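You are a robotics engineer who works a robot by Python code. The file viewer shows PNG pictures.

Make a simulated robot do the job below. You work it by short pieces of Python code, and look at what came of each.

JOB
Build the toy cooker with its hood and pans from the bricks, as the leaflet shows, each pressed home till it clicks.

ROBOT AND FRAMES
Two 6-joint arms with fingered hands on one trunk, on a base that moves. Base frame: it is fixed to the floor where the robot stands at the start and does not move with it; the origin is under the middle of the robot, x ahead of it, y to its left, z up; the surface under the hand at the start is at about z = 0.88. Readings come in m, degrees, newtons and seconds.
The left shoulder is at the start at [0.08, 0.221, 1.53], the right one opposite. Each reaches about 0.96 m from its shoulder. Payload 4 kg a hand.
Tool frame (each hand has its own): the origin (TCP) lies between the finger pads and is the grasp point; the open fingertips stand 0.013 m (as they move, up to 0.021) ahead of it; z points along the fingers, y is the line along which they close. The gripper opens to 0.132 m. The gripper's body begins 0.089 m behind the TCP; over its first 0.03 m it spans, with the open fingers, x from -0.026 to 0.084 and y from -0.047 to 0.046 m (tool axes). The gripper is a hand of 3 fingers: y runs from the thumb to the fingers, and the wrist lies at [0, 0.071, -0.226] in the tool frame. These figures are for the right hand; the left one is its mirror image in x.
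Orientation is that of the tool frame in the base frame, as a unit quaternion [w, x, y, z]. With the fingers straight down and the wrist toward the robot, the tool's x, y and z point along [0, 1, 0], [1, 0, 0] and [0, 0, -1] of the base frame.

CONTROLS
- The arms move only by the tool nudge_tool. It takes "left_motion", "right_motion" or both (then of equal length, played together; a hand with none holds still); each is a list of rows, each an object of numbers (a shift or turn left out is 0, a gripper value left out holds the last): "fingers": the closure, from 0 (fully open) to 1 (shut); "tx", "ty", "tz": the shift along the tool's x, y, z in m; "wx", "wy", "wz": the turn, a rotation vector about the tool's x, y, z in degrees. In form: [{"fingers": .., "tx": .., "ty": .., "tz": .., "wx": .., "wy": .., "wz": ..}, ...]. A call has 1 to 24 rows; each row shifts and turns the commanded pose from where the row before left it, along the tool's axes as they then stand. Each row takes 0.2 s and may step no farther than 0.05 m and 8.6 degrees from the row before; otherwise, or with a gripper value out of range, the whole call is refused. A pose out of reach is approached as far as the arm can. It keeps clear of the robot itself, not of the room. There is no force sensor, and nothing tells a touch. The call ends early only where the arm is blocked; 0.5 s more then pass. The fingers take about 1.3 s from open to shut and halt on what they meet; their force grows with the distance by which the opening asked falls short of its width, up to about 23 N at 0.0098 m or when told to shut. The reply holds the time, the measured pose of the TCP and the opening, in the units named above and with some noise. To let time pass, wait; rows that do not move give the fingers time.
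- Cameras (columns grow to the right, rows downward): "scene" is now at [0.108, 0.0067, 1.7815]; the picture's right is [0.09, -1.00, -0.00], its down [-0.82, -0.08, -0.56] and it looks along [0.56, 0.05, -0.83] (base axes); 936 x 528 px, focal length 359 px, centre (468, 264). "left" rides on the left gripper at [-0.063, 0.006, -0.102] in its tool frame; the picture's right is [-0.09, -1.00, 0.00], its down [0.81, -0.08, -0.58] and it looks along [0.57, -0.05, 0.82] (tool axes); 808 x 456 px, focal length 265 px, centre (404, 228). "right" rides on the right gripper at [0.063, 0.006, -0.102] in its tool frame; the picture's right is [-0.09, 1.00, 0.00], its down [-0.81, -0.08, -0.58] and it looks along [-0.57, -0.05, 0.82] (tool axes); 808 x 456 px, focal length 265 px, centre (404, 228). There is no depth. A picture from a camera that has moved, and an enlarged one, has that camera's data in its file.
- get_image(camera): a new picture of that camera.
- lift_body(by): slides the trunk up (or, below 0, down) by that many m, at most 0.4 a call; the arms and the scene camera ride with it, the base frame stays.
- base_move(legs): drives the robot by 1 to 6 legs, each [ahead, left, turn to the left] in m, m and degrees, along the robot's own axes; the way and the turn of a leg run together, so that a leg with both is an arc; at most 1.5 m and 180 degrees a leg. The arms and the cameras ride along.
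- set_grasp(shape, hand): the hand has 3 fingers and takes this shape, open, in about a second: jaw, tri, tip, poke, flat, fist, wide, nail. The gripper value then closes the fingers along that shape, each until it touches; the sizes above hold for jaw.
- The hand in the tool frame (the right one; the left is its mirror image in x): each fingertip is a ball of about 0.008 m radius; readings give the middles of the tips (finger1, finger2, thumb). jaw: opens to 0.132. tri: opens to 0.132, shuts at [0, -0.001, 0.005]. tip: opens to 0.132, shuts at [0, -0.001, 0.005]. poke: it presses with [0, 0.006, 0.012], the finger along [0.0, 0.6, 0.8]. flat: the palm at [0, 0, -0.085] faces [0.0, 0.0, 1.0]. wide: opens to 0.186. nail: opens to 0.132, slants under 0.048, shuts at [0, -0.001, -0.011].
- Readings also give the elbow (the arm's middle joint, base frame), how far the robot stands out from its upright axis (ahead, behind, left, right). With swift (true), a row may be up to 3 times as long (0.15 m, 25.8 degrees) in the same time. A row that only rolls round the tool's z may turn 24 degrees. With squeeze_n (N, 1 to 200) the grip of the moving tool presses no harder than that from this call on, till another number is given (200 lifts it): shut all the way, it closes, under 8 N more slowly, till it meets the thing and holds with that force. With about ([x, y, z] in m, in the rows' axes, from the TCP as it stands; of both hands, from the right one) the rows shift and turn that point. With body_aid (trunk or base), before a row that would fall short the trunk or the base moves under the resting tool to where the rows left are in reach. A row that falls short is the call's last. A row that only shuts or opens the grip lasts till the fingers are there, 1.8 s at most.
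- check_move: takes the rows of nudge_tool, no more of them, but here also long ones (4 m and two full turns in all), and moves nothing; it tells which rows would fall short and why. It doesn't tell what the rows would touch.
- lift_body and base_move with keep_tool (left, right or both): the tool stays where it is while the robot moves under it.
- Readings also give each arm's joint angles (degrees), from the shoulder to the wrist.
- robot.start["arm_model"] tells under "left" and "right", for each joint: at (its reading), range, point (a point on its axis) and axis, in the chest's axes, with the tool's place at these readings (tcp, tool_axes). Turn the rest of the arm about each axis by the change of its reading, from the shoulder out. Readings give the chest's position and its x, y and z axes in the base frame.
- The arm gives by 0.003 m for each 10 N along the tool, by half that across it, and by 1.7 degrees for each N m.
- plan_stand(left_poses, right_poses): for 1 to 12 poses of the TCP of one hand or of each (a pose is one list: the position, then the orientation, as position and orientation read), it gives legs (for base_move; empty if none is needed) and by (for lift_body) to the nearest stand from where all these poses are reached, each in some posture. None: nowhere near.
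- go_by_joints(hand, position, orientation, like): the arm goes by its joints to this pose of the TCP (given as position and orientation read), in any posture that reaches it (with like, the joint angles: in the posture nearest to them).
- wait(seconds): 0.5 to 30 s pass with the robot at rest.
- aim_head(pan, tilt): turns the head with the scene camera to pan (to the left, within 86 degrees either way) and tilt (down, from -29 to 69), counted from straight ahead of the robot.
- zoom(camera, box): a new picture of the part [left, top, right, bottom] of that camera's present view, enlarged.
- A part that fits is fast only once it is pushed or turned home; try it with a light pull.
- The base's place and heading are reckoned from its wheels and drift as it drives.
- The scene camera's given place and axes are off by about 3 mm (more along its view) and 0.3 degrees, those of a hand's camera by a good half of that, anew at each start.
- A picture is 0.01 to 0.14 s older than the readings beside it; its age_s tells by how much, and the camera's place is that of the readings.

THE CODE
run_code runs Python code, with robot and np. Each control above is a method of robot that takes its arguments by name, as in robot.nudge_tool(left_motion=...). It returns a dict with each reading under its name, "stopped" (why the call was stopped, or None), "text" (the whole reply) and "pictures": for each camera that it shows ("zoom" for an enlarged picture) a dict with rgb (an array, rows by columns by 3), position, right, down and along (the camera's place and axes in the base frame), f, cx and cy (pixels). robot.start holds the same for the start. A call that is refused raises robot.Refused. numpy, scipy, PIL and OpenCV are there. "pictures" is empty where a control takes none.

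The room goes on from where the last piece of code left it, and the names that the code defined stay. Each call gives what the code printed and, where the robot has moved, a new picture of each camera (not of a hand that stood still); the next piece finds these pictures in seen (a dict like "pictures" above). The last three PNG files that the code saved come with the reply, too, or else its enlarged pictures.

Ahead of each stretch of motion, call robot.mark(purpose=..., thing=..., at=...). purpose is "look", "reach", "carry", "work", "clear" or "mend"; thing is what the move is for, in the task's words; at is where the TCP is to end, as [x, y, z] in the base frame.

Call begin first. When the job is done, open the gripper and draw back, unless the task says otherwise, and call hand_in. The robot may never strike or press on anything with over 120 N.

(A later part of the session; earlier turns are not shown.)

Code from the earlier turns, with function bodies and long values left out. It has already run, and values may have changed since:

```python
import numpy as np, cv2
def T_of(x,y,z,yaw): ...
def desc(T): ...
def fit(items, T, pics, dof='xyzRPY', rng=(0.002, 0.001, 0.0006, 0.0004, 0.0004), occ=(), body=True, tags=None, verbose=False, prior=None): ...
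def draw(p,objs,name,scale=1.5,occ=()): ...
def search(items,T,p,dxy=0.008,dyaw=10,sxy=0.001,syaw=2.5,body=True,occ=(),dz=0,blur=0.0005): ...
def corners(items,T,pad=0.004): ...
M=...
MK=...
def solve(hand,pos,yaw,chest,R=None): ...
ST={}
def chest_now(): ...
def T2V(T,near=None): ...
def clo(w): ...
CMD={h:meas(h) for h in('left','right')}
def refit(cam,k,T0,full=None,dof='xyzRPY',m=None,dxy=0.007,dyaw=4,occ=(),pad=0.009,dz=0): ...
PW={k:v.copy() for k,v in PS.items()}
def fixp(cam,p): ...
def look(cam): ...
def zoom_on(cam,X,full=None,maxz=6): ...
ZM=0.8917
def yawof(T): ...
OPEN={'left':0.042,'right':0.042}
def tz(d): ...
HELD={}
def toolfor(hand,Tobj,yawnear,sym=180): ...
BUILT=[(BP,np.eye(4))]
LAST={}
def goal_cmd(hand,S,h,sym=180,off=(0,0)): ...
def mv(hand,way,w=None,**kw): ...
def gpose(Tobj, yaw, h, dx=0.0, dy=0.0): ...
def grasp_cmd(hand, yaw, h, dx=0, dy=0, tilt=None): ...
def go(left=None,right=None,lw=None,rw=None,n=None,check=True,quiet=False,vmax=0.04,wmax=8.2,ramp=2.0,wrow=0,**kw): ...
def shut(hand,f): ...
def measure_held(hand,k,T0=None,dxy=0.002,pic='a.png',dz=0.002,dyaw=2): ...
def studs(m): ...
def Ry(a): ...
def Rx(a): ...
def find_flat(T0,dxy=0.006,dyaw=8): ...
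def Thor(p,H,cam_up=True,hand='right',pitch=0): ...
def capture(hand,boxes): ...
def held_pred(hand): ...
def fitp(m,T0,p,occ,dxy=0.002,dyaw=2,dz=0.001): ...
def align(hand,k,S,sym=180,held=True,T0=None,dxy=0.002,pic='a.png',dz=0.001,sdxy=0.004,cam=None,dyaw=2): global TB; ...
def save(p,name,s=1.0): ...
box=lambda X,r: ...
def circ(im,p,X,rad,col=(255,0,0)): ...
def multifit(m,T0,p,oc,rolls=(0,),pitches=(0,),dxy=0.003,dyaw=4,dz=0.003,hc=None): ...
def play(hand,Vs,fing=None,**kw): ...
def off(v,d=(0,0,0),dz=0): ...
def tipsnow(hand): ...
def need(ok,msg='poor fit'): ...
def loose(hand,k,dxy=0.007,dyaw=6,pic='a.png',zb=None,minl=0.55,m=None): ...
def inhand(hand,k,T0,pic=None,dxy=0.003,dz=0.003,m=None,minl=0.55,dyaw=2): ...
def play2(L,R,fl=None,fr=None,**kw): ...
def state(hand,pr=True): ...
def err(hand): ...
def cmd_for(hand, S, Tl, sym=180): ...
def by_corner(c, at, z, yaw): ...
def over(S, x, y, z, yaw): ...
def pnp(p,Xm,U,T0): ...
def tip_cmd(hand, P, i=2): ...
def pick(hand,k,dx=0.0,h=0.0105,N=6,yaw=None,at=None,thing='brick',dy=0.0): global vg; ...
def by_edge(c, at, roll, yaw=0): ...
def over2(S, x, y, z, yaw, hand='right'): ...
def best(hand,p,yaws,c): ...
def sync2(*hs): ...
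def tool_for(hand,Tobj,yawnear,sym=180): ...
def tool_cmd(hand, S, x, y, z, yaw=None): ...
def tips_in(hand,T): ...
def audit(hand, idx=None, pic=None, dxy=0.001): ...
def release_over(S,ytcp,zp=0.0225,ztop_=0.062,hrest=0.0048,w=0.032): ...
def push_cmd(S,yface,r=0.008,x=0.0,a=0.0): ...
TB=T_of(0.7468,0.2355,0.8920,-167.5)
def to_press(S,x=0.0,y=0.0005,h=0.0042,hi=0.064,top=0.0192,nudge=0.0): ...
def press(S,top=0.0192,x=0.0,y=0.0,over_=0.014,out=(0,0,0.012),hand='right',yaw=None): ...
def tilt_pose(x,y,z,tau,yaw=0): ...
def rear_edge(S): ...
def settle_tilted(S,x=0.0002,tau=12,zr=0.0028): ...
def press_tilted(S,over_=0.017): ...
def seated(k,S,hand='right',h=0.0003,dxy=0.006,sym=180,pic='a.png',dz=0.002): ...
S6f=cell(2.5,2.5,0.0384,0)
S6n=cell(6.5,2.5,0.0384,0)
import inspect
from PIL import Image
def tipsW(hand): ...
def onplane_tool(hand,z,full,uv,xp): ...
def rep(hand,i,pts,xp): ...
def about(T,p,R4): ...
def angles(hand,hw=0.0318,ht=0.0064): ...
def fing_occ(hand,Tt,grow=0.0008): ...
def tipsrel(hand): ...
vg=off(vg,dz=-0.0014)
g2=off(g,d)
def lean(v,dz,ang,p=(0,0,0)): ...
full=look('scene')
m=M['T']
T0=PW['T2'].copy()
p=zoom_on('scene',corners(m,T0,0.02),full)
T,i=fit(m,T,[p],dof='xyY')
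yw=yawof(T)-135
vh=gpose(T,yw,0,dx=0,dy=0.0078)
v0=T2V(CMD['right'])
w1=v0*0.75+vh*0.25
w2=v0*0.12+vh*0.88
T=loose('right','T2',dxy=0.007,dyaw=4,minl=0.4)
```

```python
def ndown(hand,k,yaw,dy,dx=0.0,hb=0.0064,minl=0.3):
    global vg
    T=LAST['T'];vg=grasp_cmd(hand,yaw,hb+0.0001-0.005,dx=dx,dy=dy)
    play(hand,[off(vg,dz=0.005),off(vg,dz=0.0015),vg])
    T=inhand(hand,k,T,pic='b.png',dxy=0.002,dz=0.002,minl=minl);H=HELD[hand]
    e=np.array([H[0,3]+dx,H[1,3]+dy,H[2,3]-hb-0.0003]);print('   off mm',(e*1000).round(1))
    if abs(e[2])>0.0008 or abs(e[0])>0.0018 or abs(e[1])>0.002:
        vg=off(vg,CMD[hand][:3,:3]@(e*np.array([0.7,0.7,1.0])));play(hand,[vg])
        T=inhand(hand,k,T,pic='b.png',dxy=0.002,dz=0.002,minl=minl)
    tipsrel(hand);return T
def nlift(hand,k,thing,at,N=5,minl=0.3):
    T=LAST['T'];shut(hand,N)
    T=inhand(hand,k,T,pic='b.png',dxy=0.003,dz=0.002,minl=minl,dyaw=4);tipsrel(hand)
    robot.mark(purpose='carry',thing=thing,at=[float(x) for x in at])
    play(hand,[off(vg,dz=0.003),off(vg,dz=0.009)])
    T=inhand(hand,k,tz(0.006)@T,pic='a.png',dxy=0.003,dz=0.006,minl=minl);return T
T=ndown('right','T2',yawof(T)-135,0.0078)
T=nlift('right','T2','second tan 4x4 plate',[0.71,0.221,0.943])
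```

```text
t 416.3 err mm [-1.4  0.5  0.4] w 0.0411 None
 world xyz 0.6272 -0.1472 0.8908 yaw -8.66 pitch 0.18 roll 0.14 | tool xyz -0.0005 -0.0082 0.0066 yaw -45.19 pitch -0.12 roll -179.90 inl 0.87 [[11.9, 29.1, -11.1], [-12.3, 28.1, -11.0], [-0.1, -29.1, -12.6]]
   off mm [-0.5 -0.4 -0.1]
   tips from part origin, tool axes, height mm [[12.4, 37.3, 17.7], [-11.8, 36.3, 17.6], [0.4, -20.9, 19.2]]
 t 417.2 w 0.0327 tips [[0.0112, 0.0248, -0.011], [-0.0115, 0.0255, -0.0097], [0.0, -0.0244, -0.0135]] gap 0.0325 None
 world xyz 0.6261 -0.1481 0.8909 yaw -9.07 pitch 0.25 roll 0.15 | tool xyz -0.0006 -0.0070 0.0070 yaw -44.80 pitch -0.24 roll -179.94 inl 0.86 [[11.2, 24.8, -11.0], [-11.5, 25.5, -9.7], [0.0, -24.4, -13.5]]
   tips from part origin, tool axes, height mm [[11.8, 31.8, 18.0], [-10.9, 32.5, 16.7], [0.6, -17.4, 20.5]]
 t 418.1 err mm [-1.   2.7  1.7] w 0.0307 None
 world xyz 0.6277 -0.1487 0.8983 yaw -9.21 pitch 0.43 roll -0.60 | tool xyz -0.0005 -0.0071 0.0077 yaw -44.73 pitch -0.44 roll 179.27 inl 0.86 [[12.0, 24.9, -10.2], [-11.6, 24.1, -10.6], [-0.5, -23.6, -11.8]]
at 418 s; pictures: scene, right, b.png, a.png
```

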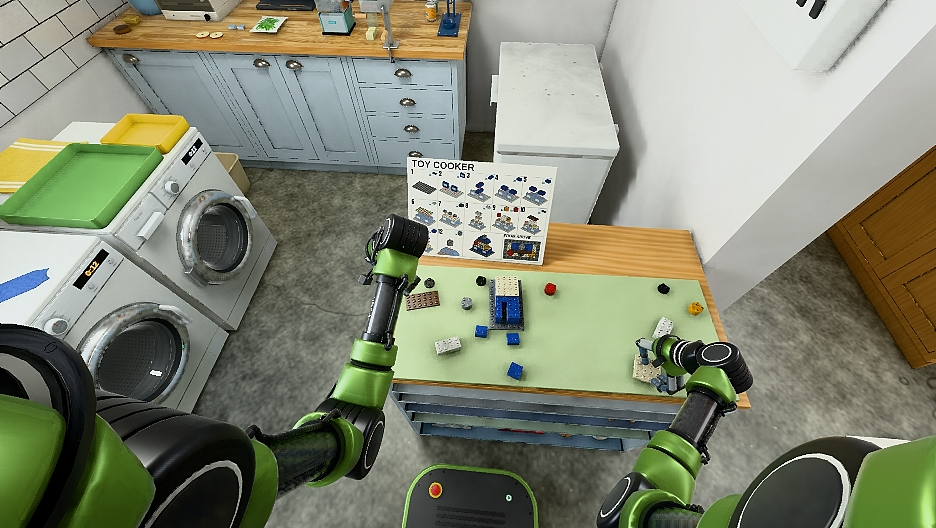

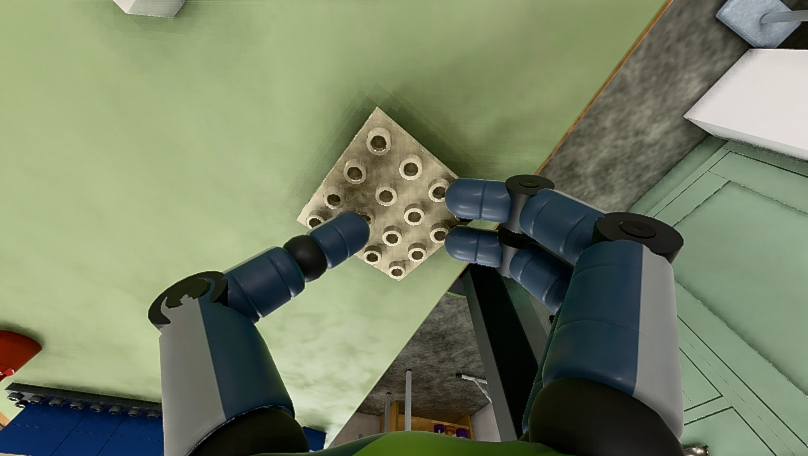

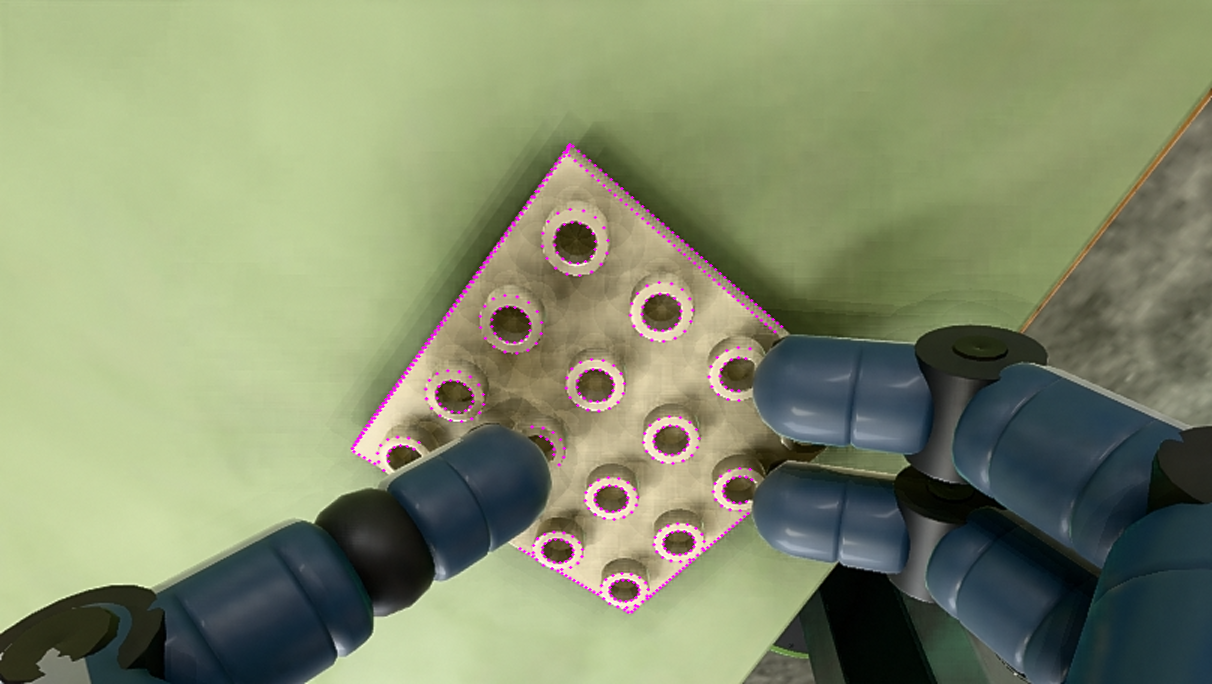

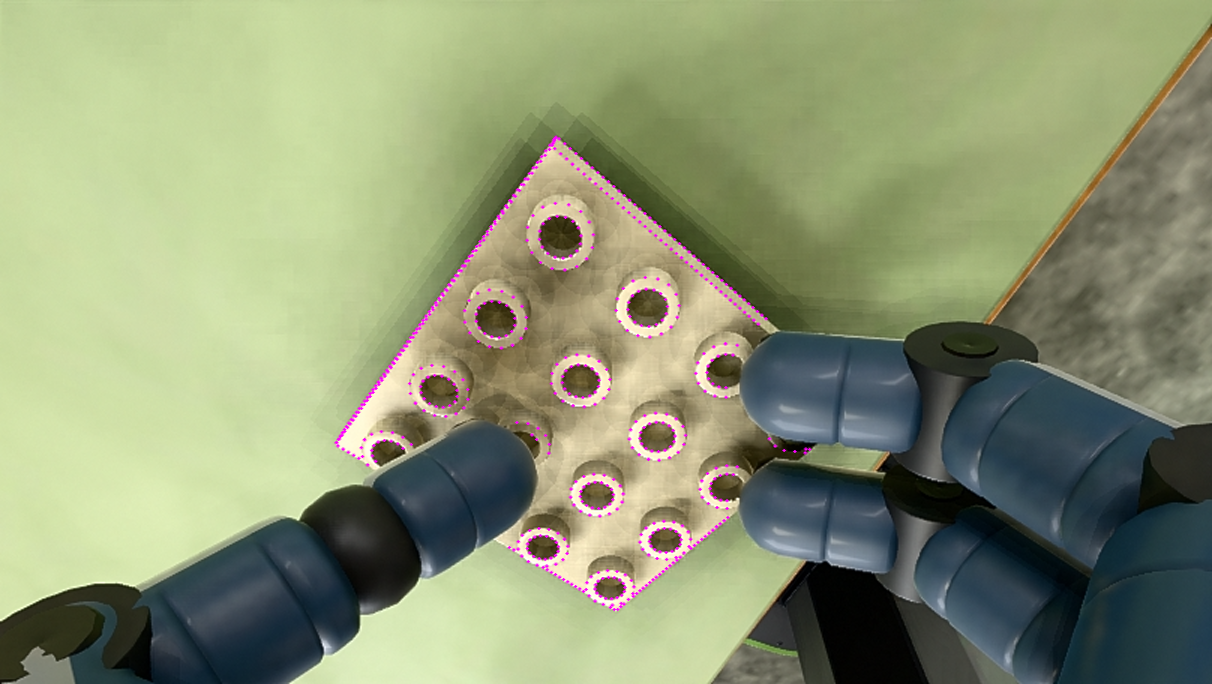

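```python
vh=toolfor('right',TB@S6n@T_of(0.001,0,0.012,0),-125,sym=90)
v0=T2V(CMD['right'])
w1=v0*0.8+vh*0.2;w1[2]=0.950
w2=v0*0.25+vh*0.75;w2[2]=0.972
mv('right',[w1,w2,vh])
align('right','T2',S6n,sym=90,dxy=0.002,sdxy=0.004);err('right')
```

```text
t 421.7 right 12 rows; meas [   0.7127    0.2196    0.9563 -124.9131    0.7246    0.0124] err mm [ 0.7 -0.2  0.2] w 0.0307 chest z 1.5609
 in-hand change [ 0.16 -0.14 -0.02 -0.23  0.09 -0.05]
 struct xyz 0.7482 0.2314 0.8934 yaw -170.01 pitch -0.07 roll 0.04 inl 0.70 n 1998 | part inl 0.81 n 526
 part vs slot: mm [-1.36  0.3  10.82] deg [ 0.07 -0.26 -0.35] | tool [   0.7143    0.2197    0.9559 -125.0471    0.8634   -0.0466]
   settled err mm [ 2.2 -0.  -0.2]
at 422 s; pictures: scene, right, a.png
```

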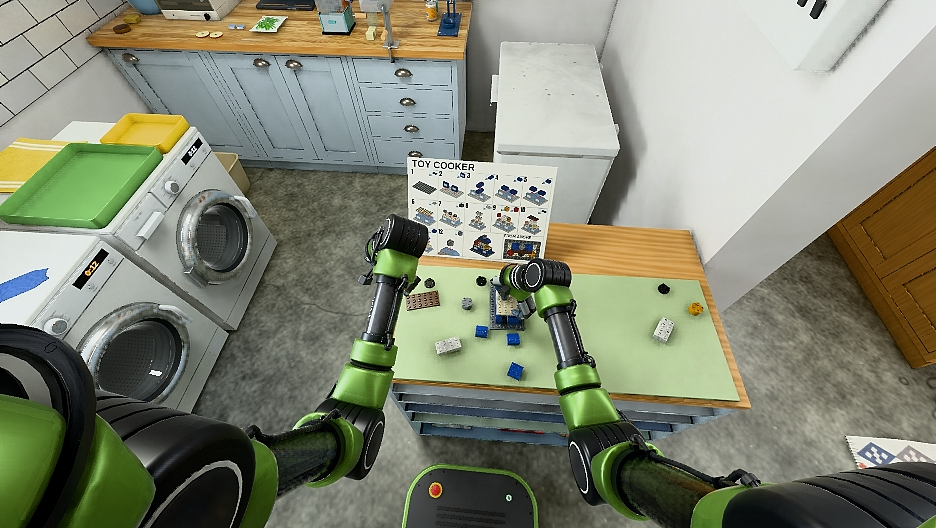

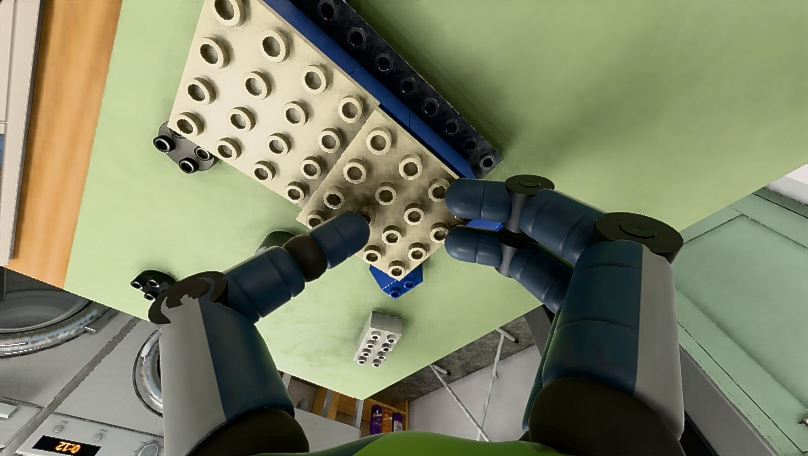

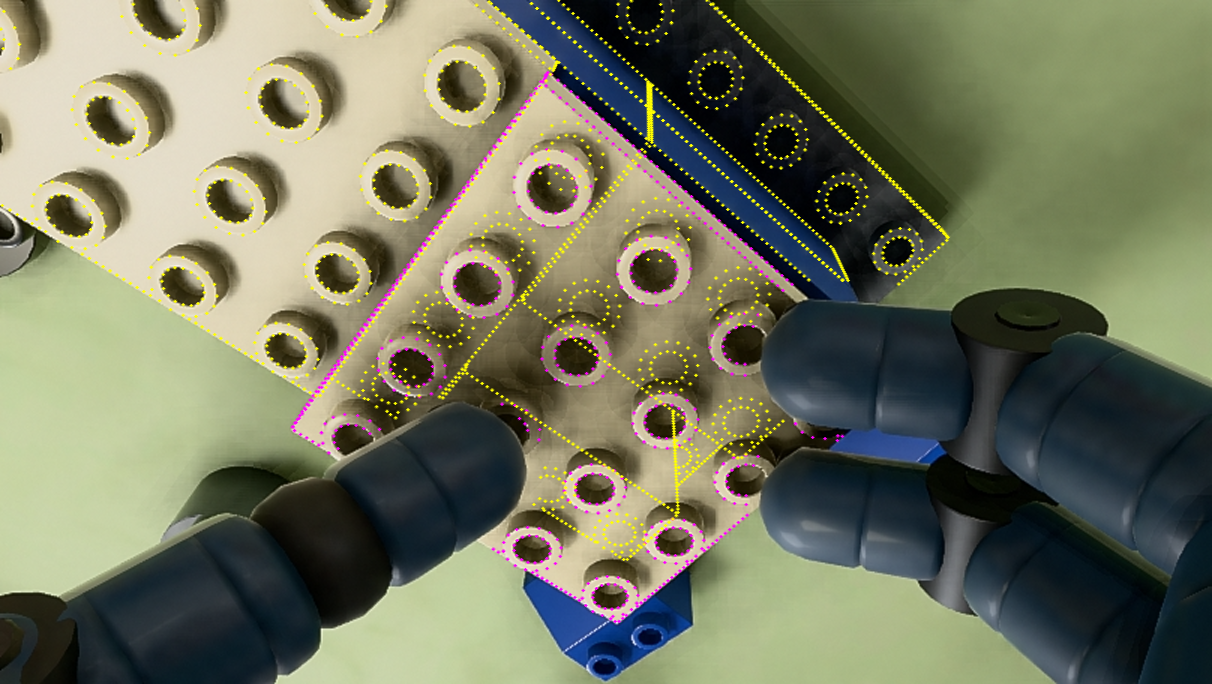

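```python
g=goal_cmd('right',S6n,0.0052,sym=90,off=(0.0006,0))
play('right',[off(g,dz=0.0045),off(g,dz=0.0015),g])
align('right','T2',S6n,sym=90,dxy=0.001,sdxy=0.002);err('right')
```

```text
t 422.6 err mm [-0.8  0.7 -1. ] w 0.0307 None
 in-hand change [ 0.01 -0.02  0.05  0.01 -0.07 -0.  ]
 struct xyz 0.7467 0.2303 0.8914 yaw -170.08 pitch -0.07 roll 0.02 inl 0.71 n 2024 | part inl 0.82 n 526
 part vs slot: mm [ 1.61 -0.27  5.55] deg [0.05 0.24 0.13] | tool [   0.7097    0.2187    0.9486 -124.6253    0.9722   -0.4731]
   settled err mm [-0.3 -1.  -1.9]
at 423 s; pictures: scene, right, a.png
```

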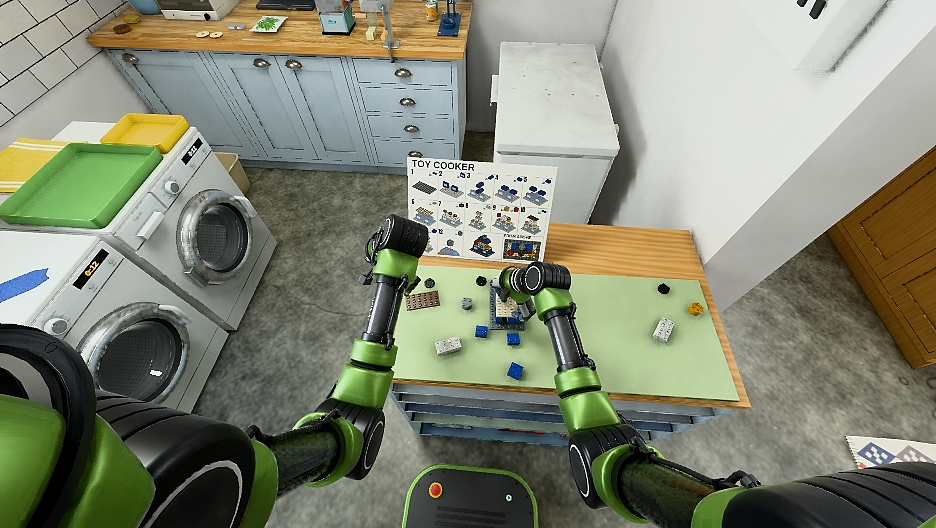

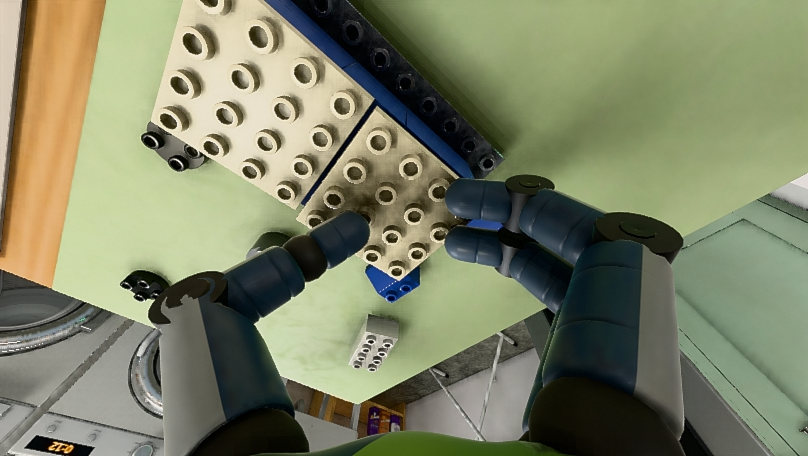

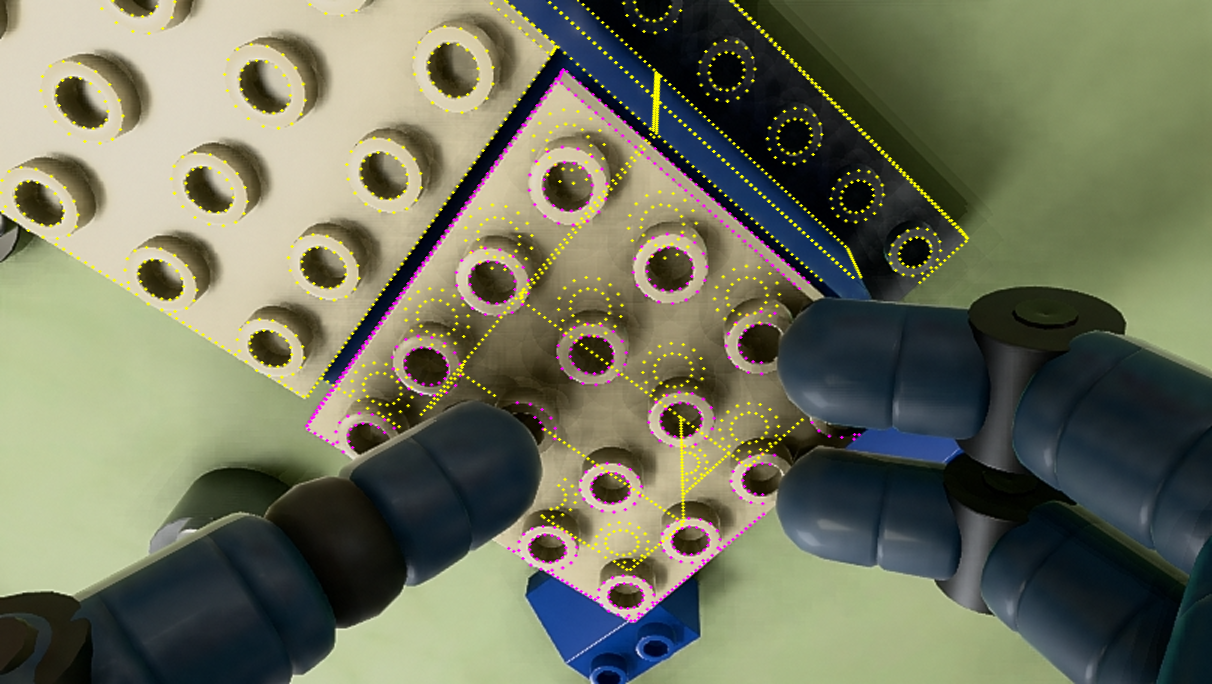

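```python
robot.mark(purpose='work',thing='second tan 4x4 plate',at=[0.711,0.219,0.943])
g1=goal_cmd('right',S6n,0.0048,sym=90,off=(0.001,0))
g=goal_cmd('right',S6n,0.0046,sym=90,off=(-0.0003,0))
play('right',[g1,g,off(g,dz=-0.001),off(g,dz=-0.004)])
align('right','T2',S6n,sym=90,dxy=0.001,sdxy=0.002,dz=0.002);err('right')
```

```text
t 423.7 err mm [ 0.4 -0.2  1.9] w 0.0307 None
 in-hand change [-0.09  0.   -0.06 -0.02 -0.02 -0.04]
 struct xyz 0.7471 0.2320 0.8922 yaw -169.98 pitch -0.07 roll 0.01 inl 0.72 n 2015 | part inl 0.82 n 525
 part vs slot: mm [ 0.03 -0.02  3.6 ] deg [ 0.06 -0.21  0.04] | tool [   0.7118    0.2204    0.9476 -124.5773    0.9106   -0.0049]
   settled err mm [-0.2  0.7  2. ]
at 424 s; pictures: scene, a.png
```

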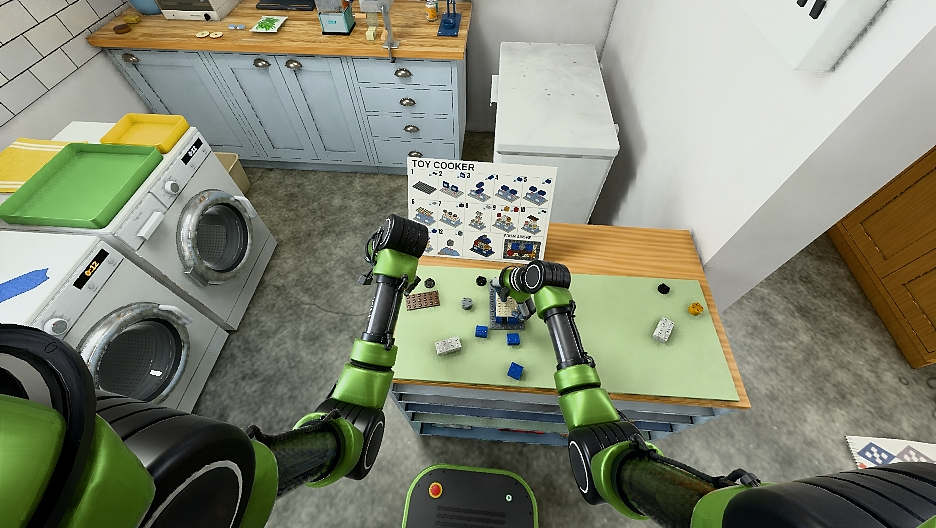

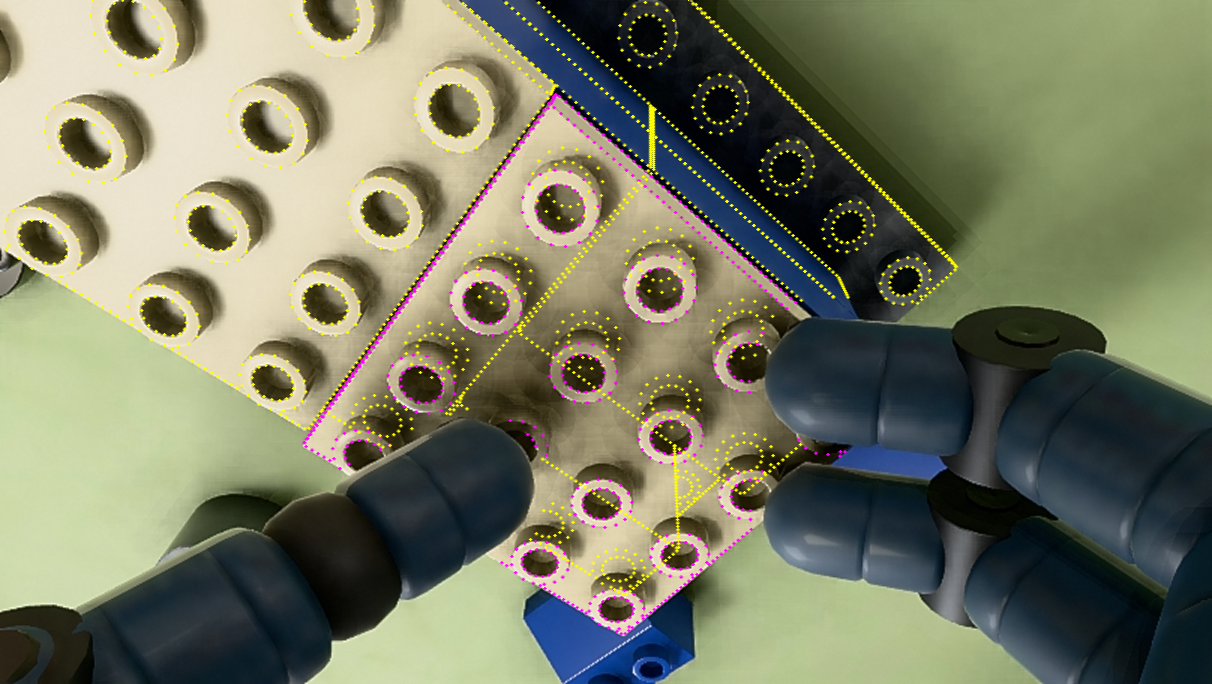

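```python
play('right',[lean(g,-0.010,-1.4),lean(g,-0.017,-2.4),lean(g,-0.022,-2.2),lean(g,-0.024,-1.4),lean(g,-0.025,-3.0),lean(g,-0.025,-4.1),lean(g,-0.025,-3.0)])
align('right','T2',S6n,sym=90,dxy=0.003,sdxy=0.004,dz=0.003);err('right');tipsrel('right')
```

```text
t 425.4 err mm [ 2.9  2.7 16.3] w 0.0355 None
 in-hand change [-1.89 -1.77  3.15  2.13 -2.1  -0.07]
 struct xyz 0.7485 0.2314 0.8906 yaw -169.97 pitch -0.12 roll 0.16 inl 0.73 n 1918 | part inl 0.88 n 518
 part vs slot: mm [-0.06 -0.02  0.29] deg [-0.34  0.79 -0.04] | tool [   0.715     0.2222    0.9396 -124.5957   -1.1429    0.7941]
   settled err mm [ 3.   2.5 15. ]
   tips from part origin, tool axes, height mm [[12.5, 32.5, 15.1], [-11.2, 30.8, 15.1], [0.4, -17.1, 20.1]]
at 425 s; pictures: scene, right, a.png
```

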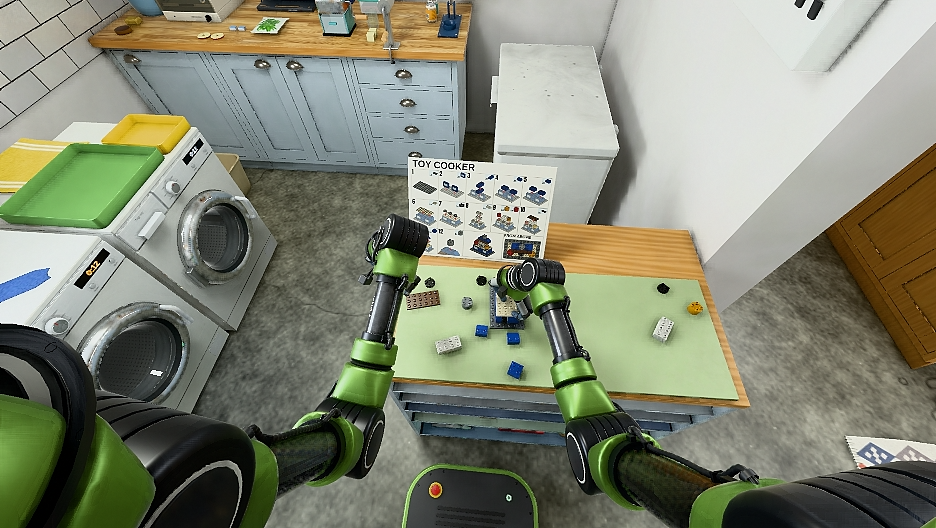

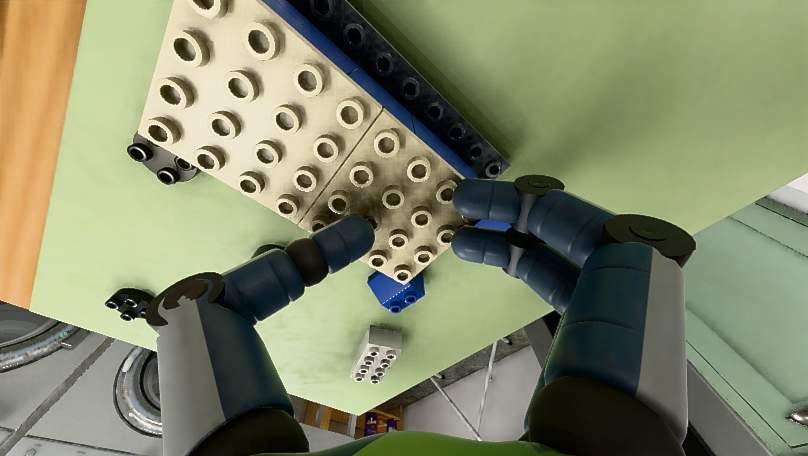

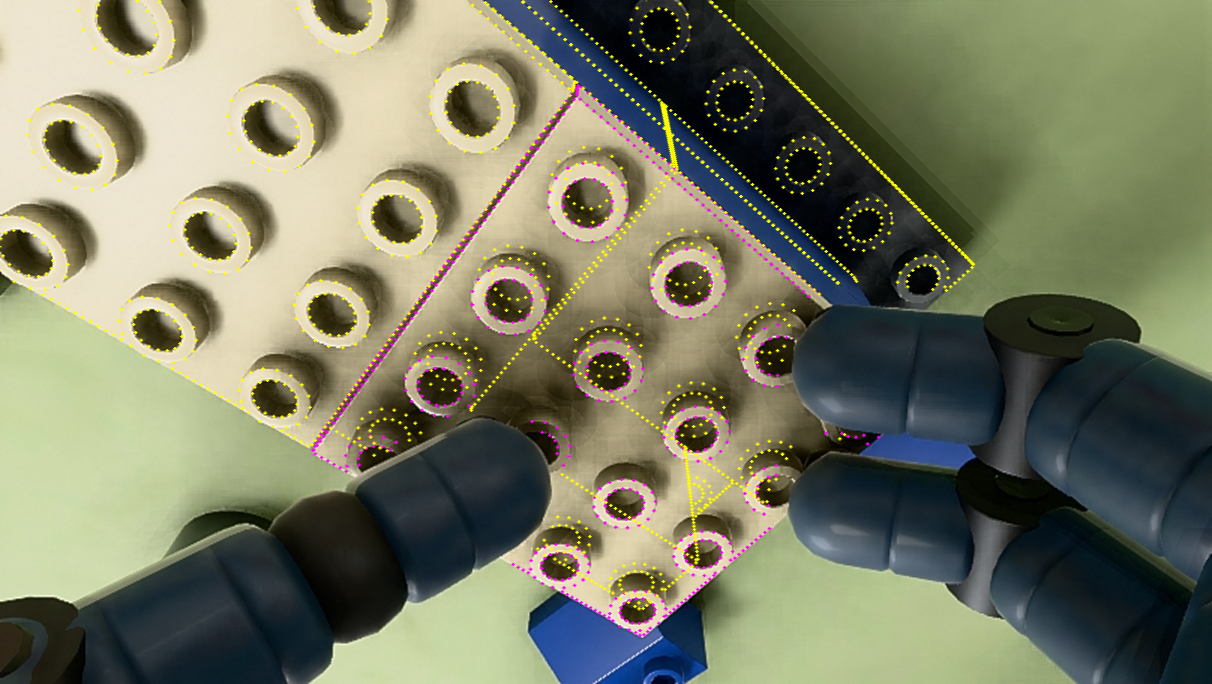

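```python
play('right',[lean(g,-0.026,-4.5),lean(g,-0.027,-6.0),lean(g,-0.027,-6.0)])
align('right','T2',S6n,sym=90,dxy=0.003,sdxy=0.004,dz=0.002);err('right');tipsrel('right')
```

```text
t 426.2 err mm [ 3.4  3.3 18.5] w 0.0359 None
 in-hand change [-0.67 -0.47  0.33  1.7  -1.2   0.06]
 struct xyz 0.7482 0.2327 0.8933 yaw -170.02 pitch -0.06 roll 0.09 inl 0.74 n 1798 | part inl 0.87 n 484
 part vs slot: mm [ 0.06 -0.07 -0.18] deg [-0.13 -0.06 -0.01] | tool [   0.7152    0.2242    0.9417 -124.6722   -3.2961    2.4428]
   settled err mm [ 3.2  4.5 19.1]
   tips from part origin, tool axes, height mm [[13.1, 31.8, 14.3], [-11.5, 31.3, 14.3], [0.6, -17.4, 19.8]]
at 426 s; pictures: scene, a.png
```

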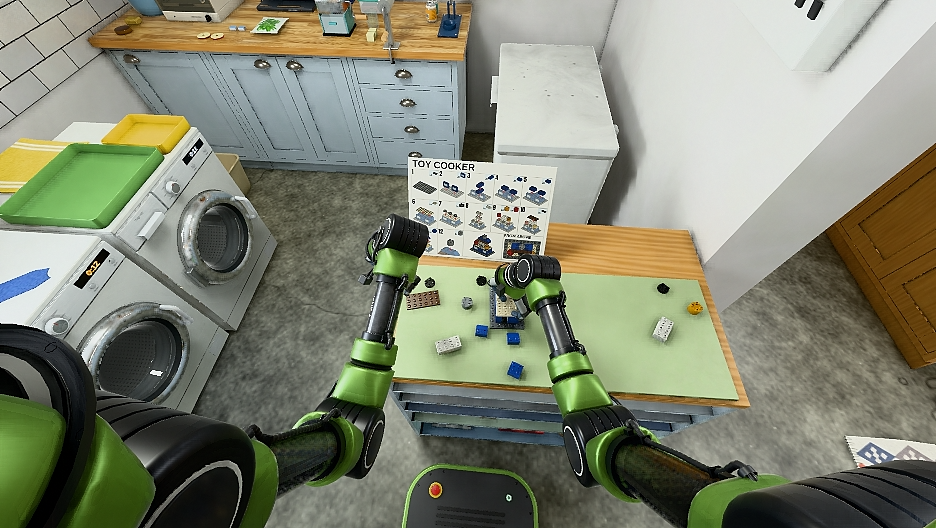

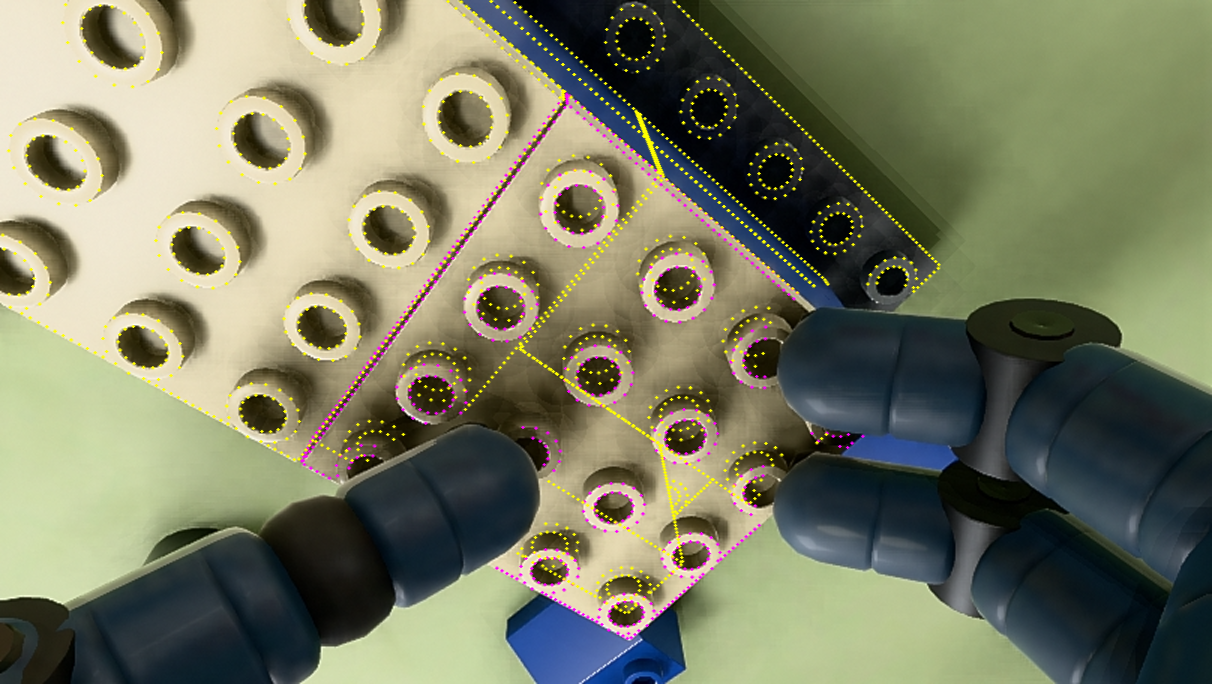

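```python
robot.mark(purpose='clear',thing='second tan 4x4 plate',at=[0.712,0.22,0.96])
play('right',[lean(g,-0.017,-3.2),lean(g,-0.009,-1.2),lean(g,-0.0055,-0.6),lean(g,-0.003,-0.6),lean(g,0.003,-0.6),lean(g,0.014,-0.6)],fing=[None,None,clo(0.041),None,None,None]);OPEN['right']=0.041
seated('T2',S6n,sym=90);err('right');print(ST['right_grip_width'])
BUILT.append((M['T'],S6n))
full=look('scene')
X=np.array([[0.55,0.1,ZM],[0.86,0.55,ZM],[0.55,0.55,ZM],[0.86,0.1,ZM]])
Image.fromarray(zoom_on('scene',X,full)['rgb']).save('b.png')
```

```text
t 427.8 err mm [-0.4 -1.2  2.1] w 0.041 None
 struct xyz 0.7466 0.2309 0.8921 yaw -169.90 pitch -0.16 roll 0.24 inl 0.53 n 1916
 struct xyz 0.7466 0.2310 0.8921 yaw -169.90 pitch -0.17 roll 0.24 inl 0.71 n 2104 | part inl 0.84 n 628
 part vs slot: mm [-0.01 -0.03 -0.11] deg [-0.18  0.04  0.01] | tool [   0.7118    0.2188    0.9657 -124.6389    0.1487    0.3387]
   settled err mm [-0.2 -0.9  2.2]
0.041
at 428 s; pictures: scene, right, a.png, b.png
```

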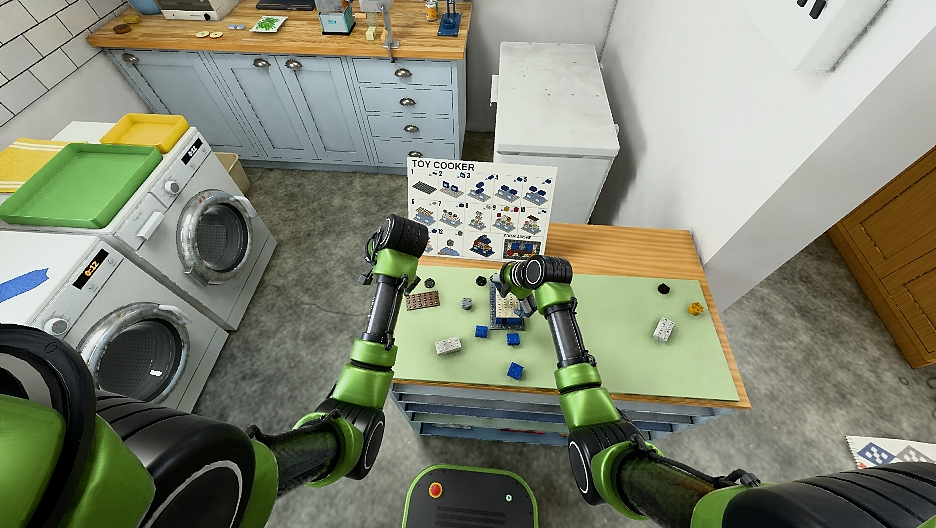

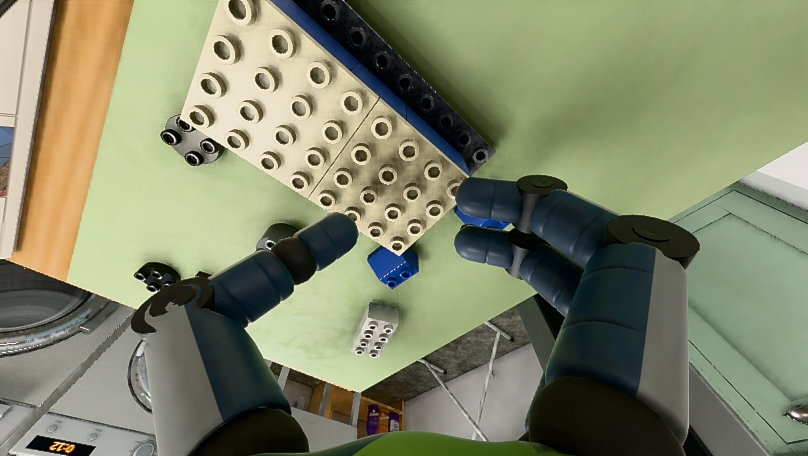

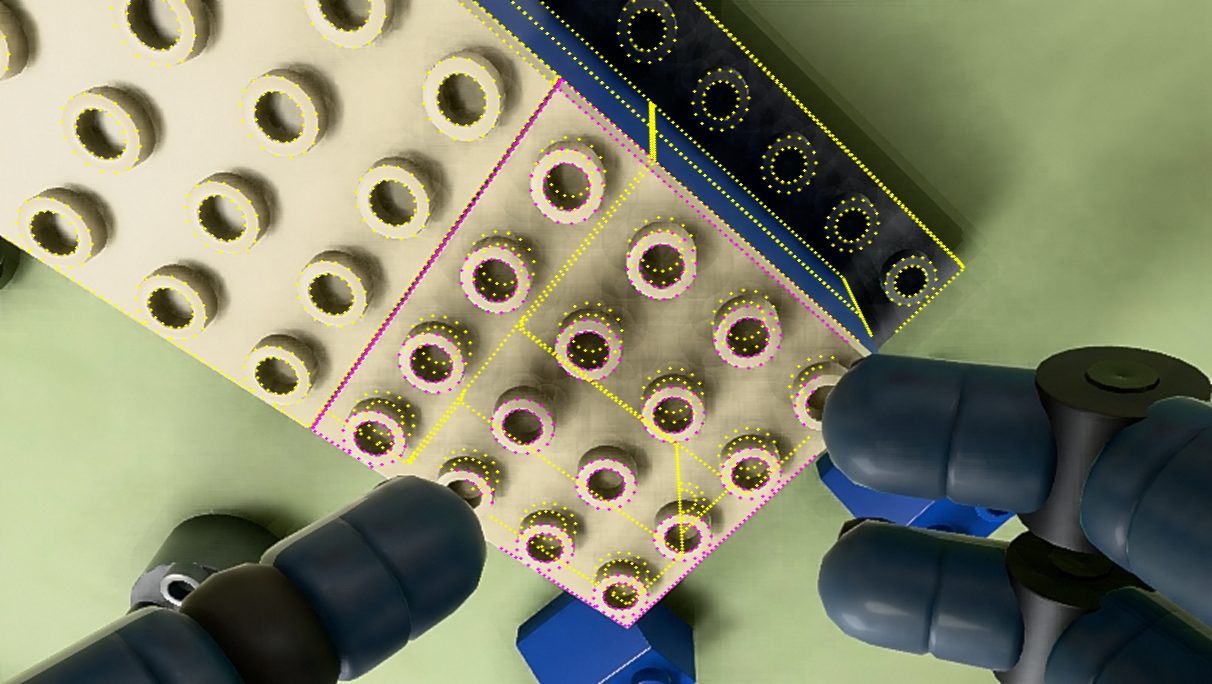

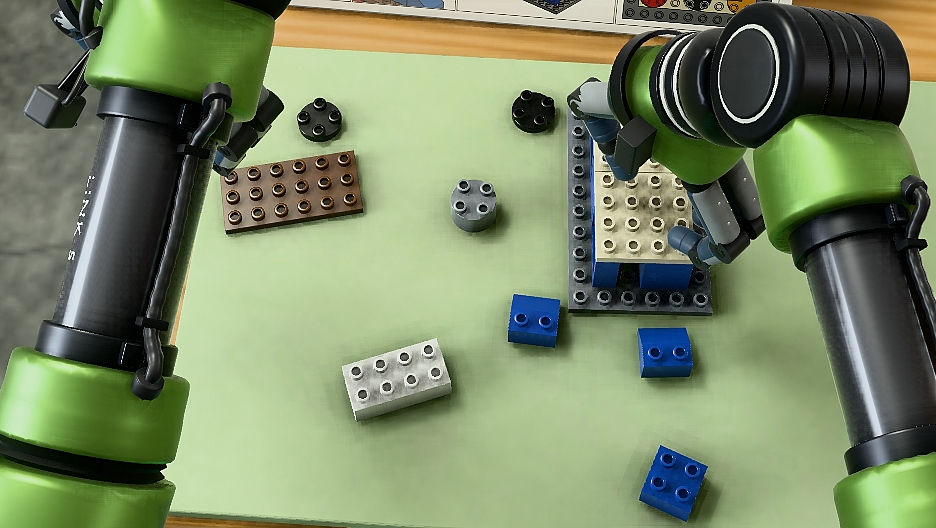

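```python
full=look('scene')
z=fixp('scene',robot.zoom(camera='scene',box=[400,152,600,268])['pictures']['zoom']);Image.fromarray(z['rgb']).resize((1872,1056),Image.LANCZOS).save('a.png');ZL=z
def scene_fit(k,dxy=0.016,dyaw=20,pic=None,T0=None,full=None):
    m=M[MK[k]];T0=PW[k].copy() if T0 is None else T0;T0[2,3]=ZM
    p=zoom_on('scene',corners(m,T0,0.02),look('scene') if full is None else full)
    T,s_=search(m,T0,p,dxy=dxy,dyaw=dyaw,sxy=0.0015,syaw=4)
    T,i=fit(m,T,[p],dof='xyY');print(k,desc(T),'inl %.2f'%i['inl'])
    if pic: draw(p,[(m,T)],pic)
    PW[k]=T;return T
scene_fit('K1',pic='b.png');scene_fit('K2');scene_fit('K3',pic='c.png')
for k in ['Wh1','Wh2','R','Y','Br','B22','G']: scene_fit(k,dxy=0.008,dyaw=8)
```

```text
K1 xyz 0.8065 0.3125 0.8917 yaw -9.43 pitch 0.00 roll 0.00 inl 0.51
K2 xyz 0.7680 0.4617 0.8917 yaw -31.63 pitch 0.00 roll 0.00 inl 0.49
K3 xyz 0.8890 -0.2180 0.8917 yaw -37.47 pitch 0.00 roll 0.00 inl 0.59
Wh1 xyz 0.7502 -0.2022 0.8917 yaw -24.88 pitch -0.06 roll 0.10 inl 0.64
Wh2 xyz 0.5872 0.3611 0.8917 yaw -60.64 pitch 0.00 roll 0.00 inl 0.74
R xyz 0.8102 0.1189 0.8917 yaw -11.27 pitch 0.00 roll 0.00 inl 0.07
Y xyz 0.8351 -0.2967 0.8917 yaw 35.24 pitch 0.00 roll 0.00 inl 0.59
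Br xyz 0.7085 0.4666 0.8917 yaw -68.05 pitch 0.00 roll 0.00 inl 0.64
B22 xyz 0.5568 0.1782 0.8917 yaw -13.39 pitch 0.00 roll 0.00 inl 0.88
G xyz 0.7201 0.3385 0.8917 yaw 3.21 pitch 0.00 roll 0.00 inl 0.61
at 428 s; pictures: a.png, b.png, c.png
```

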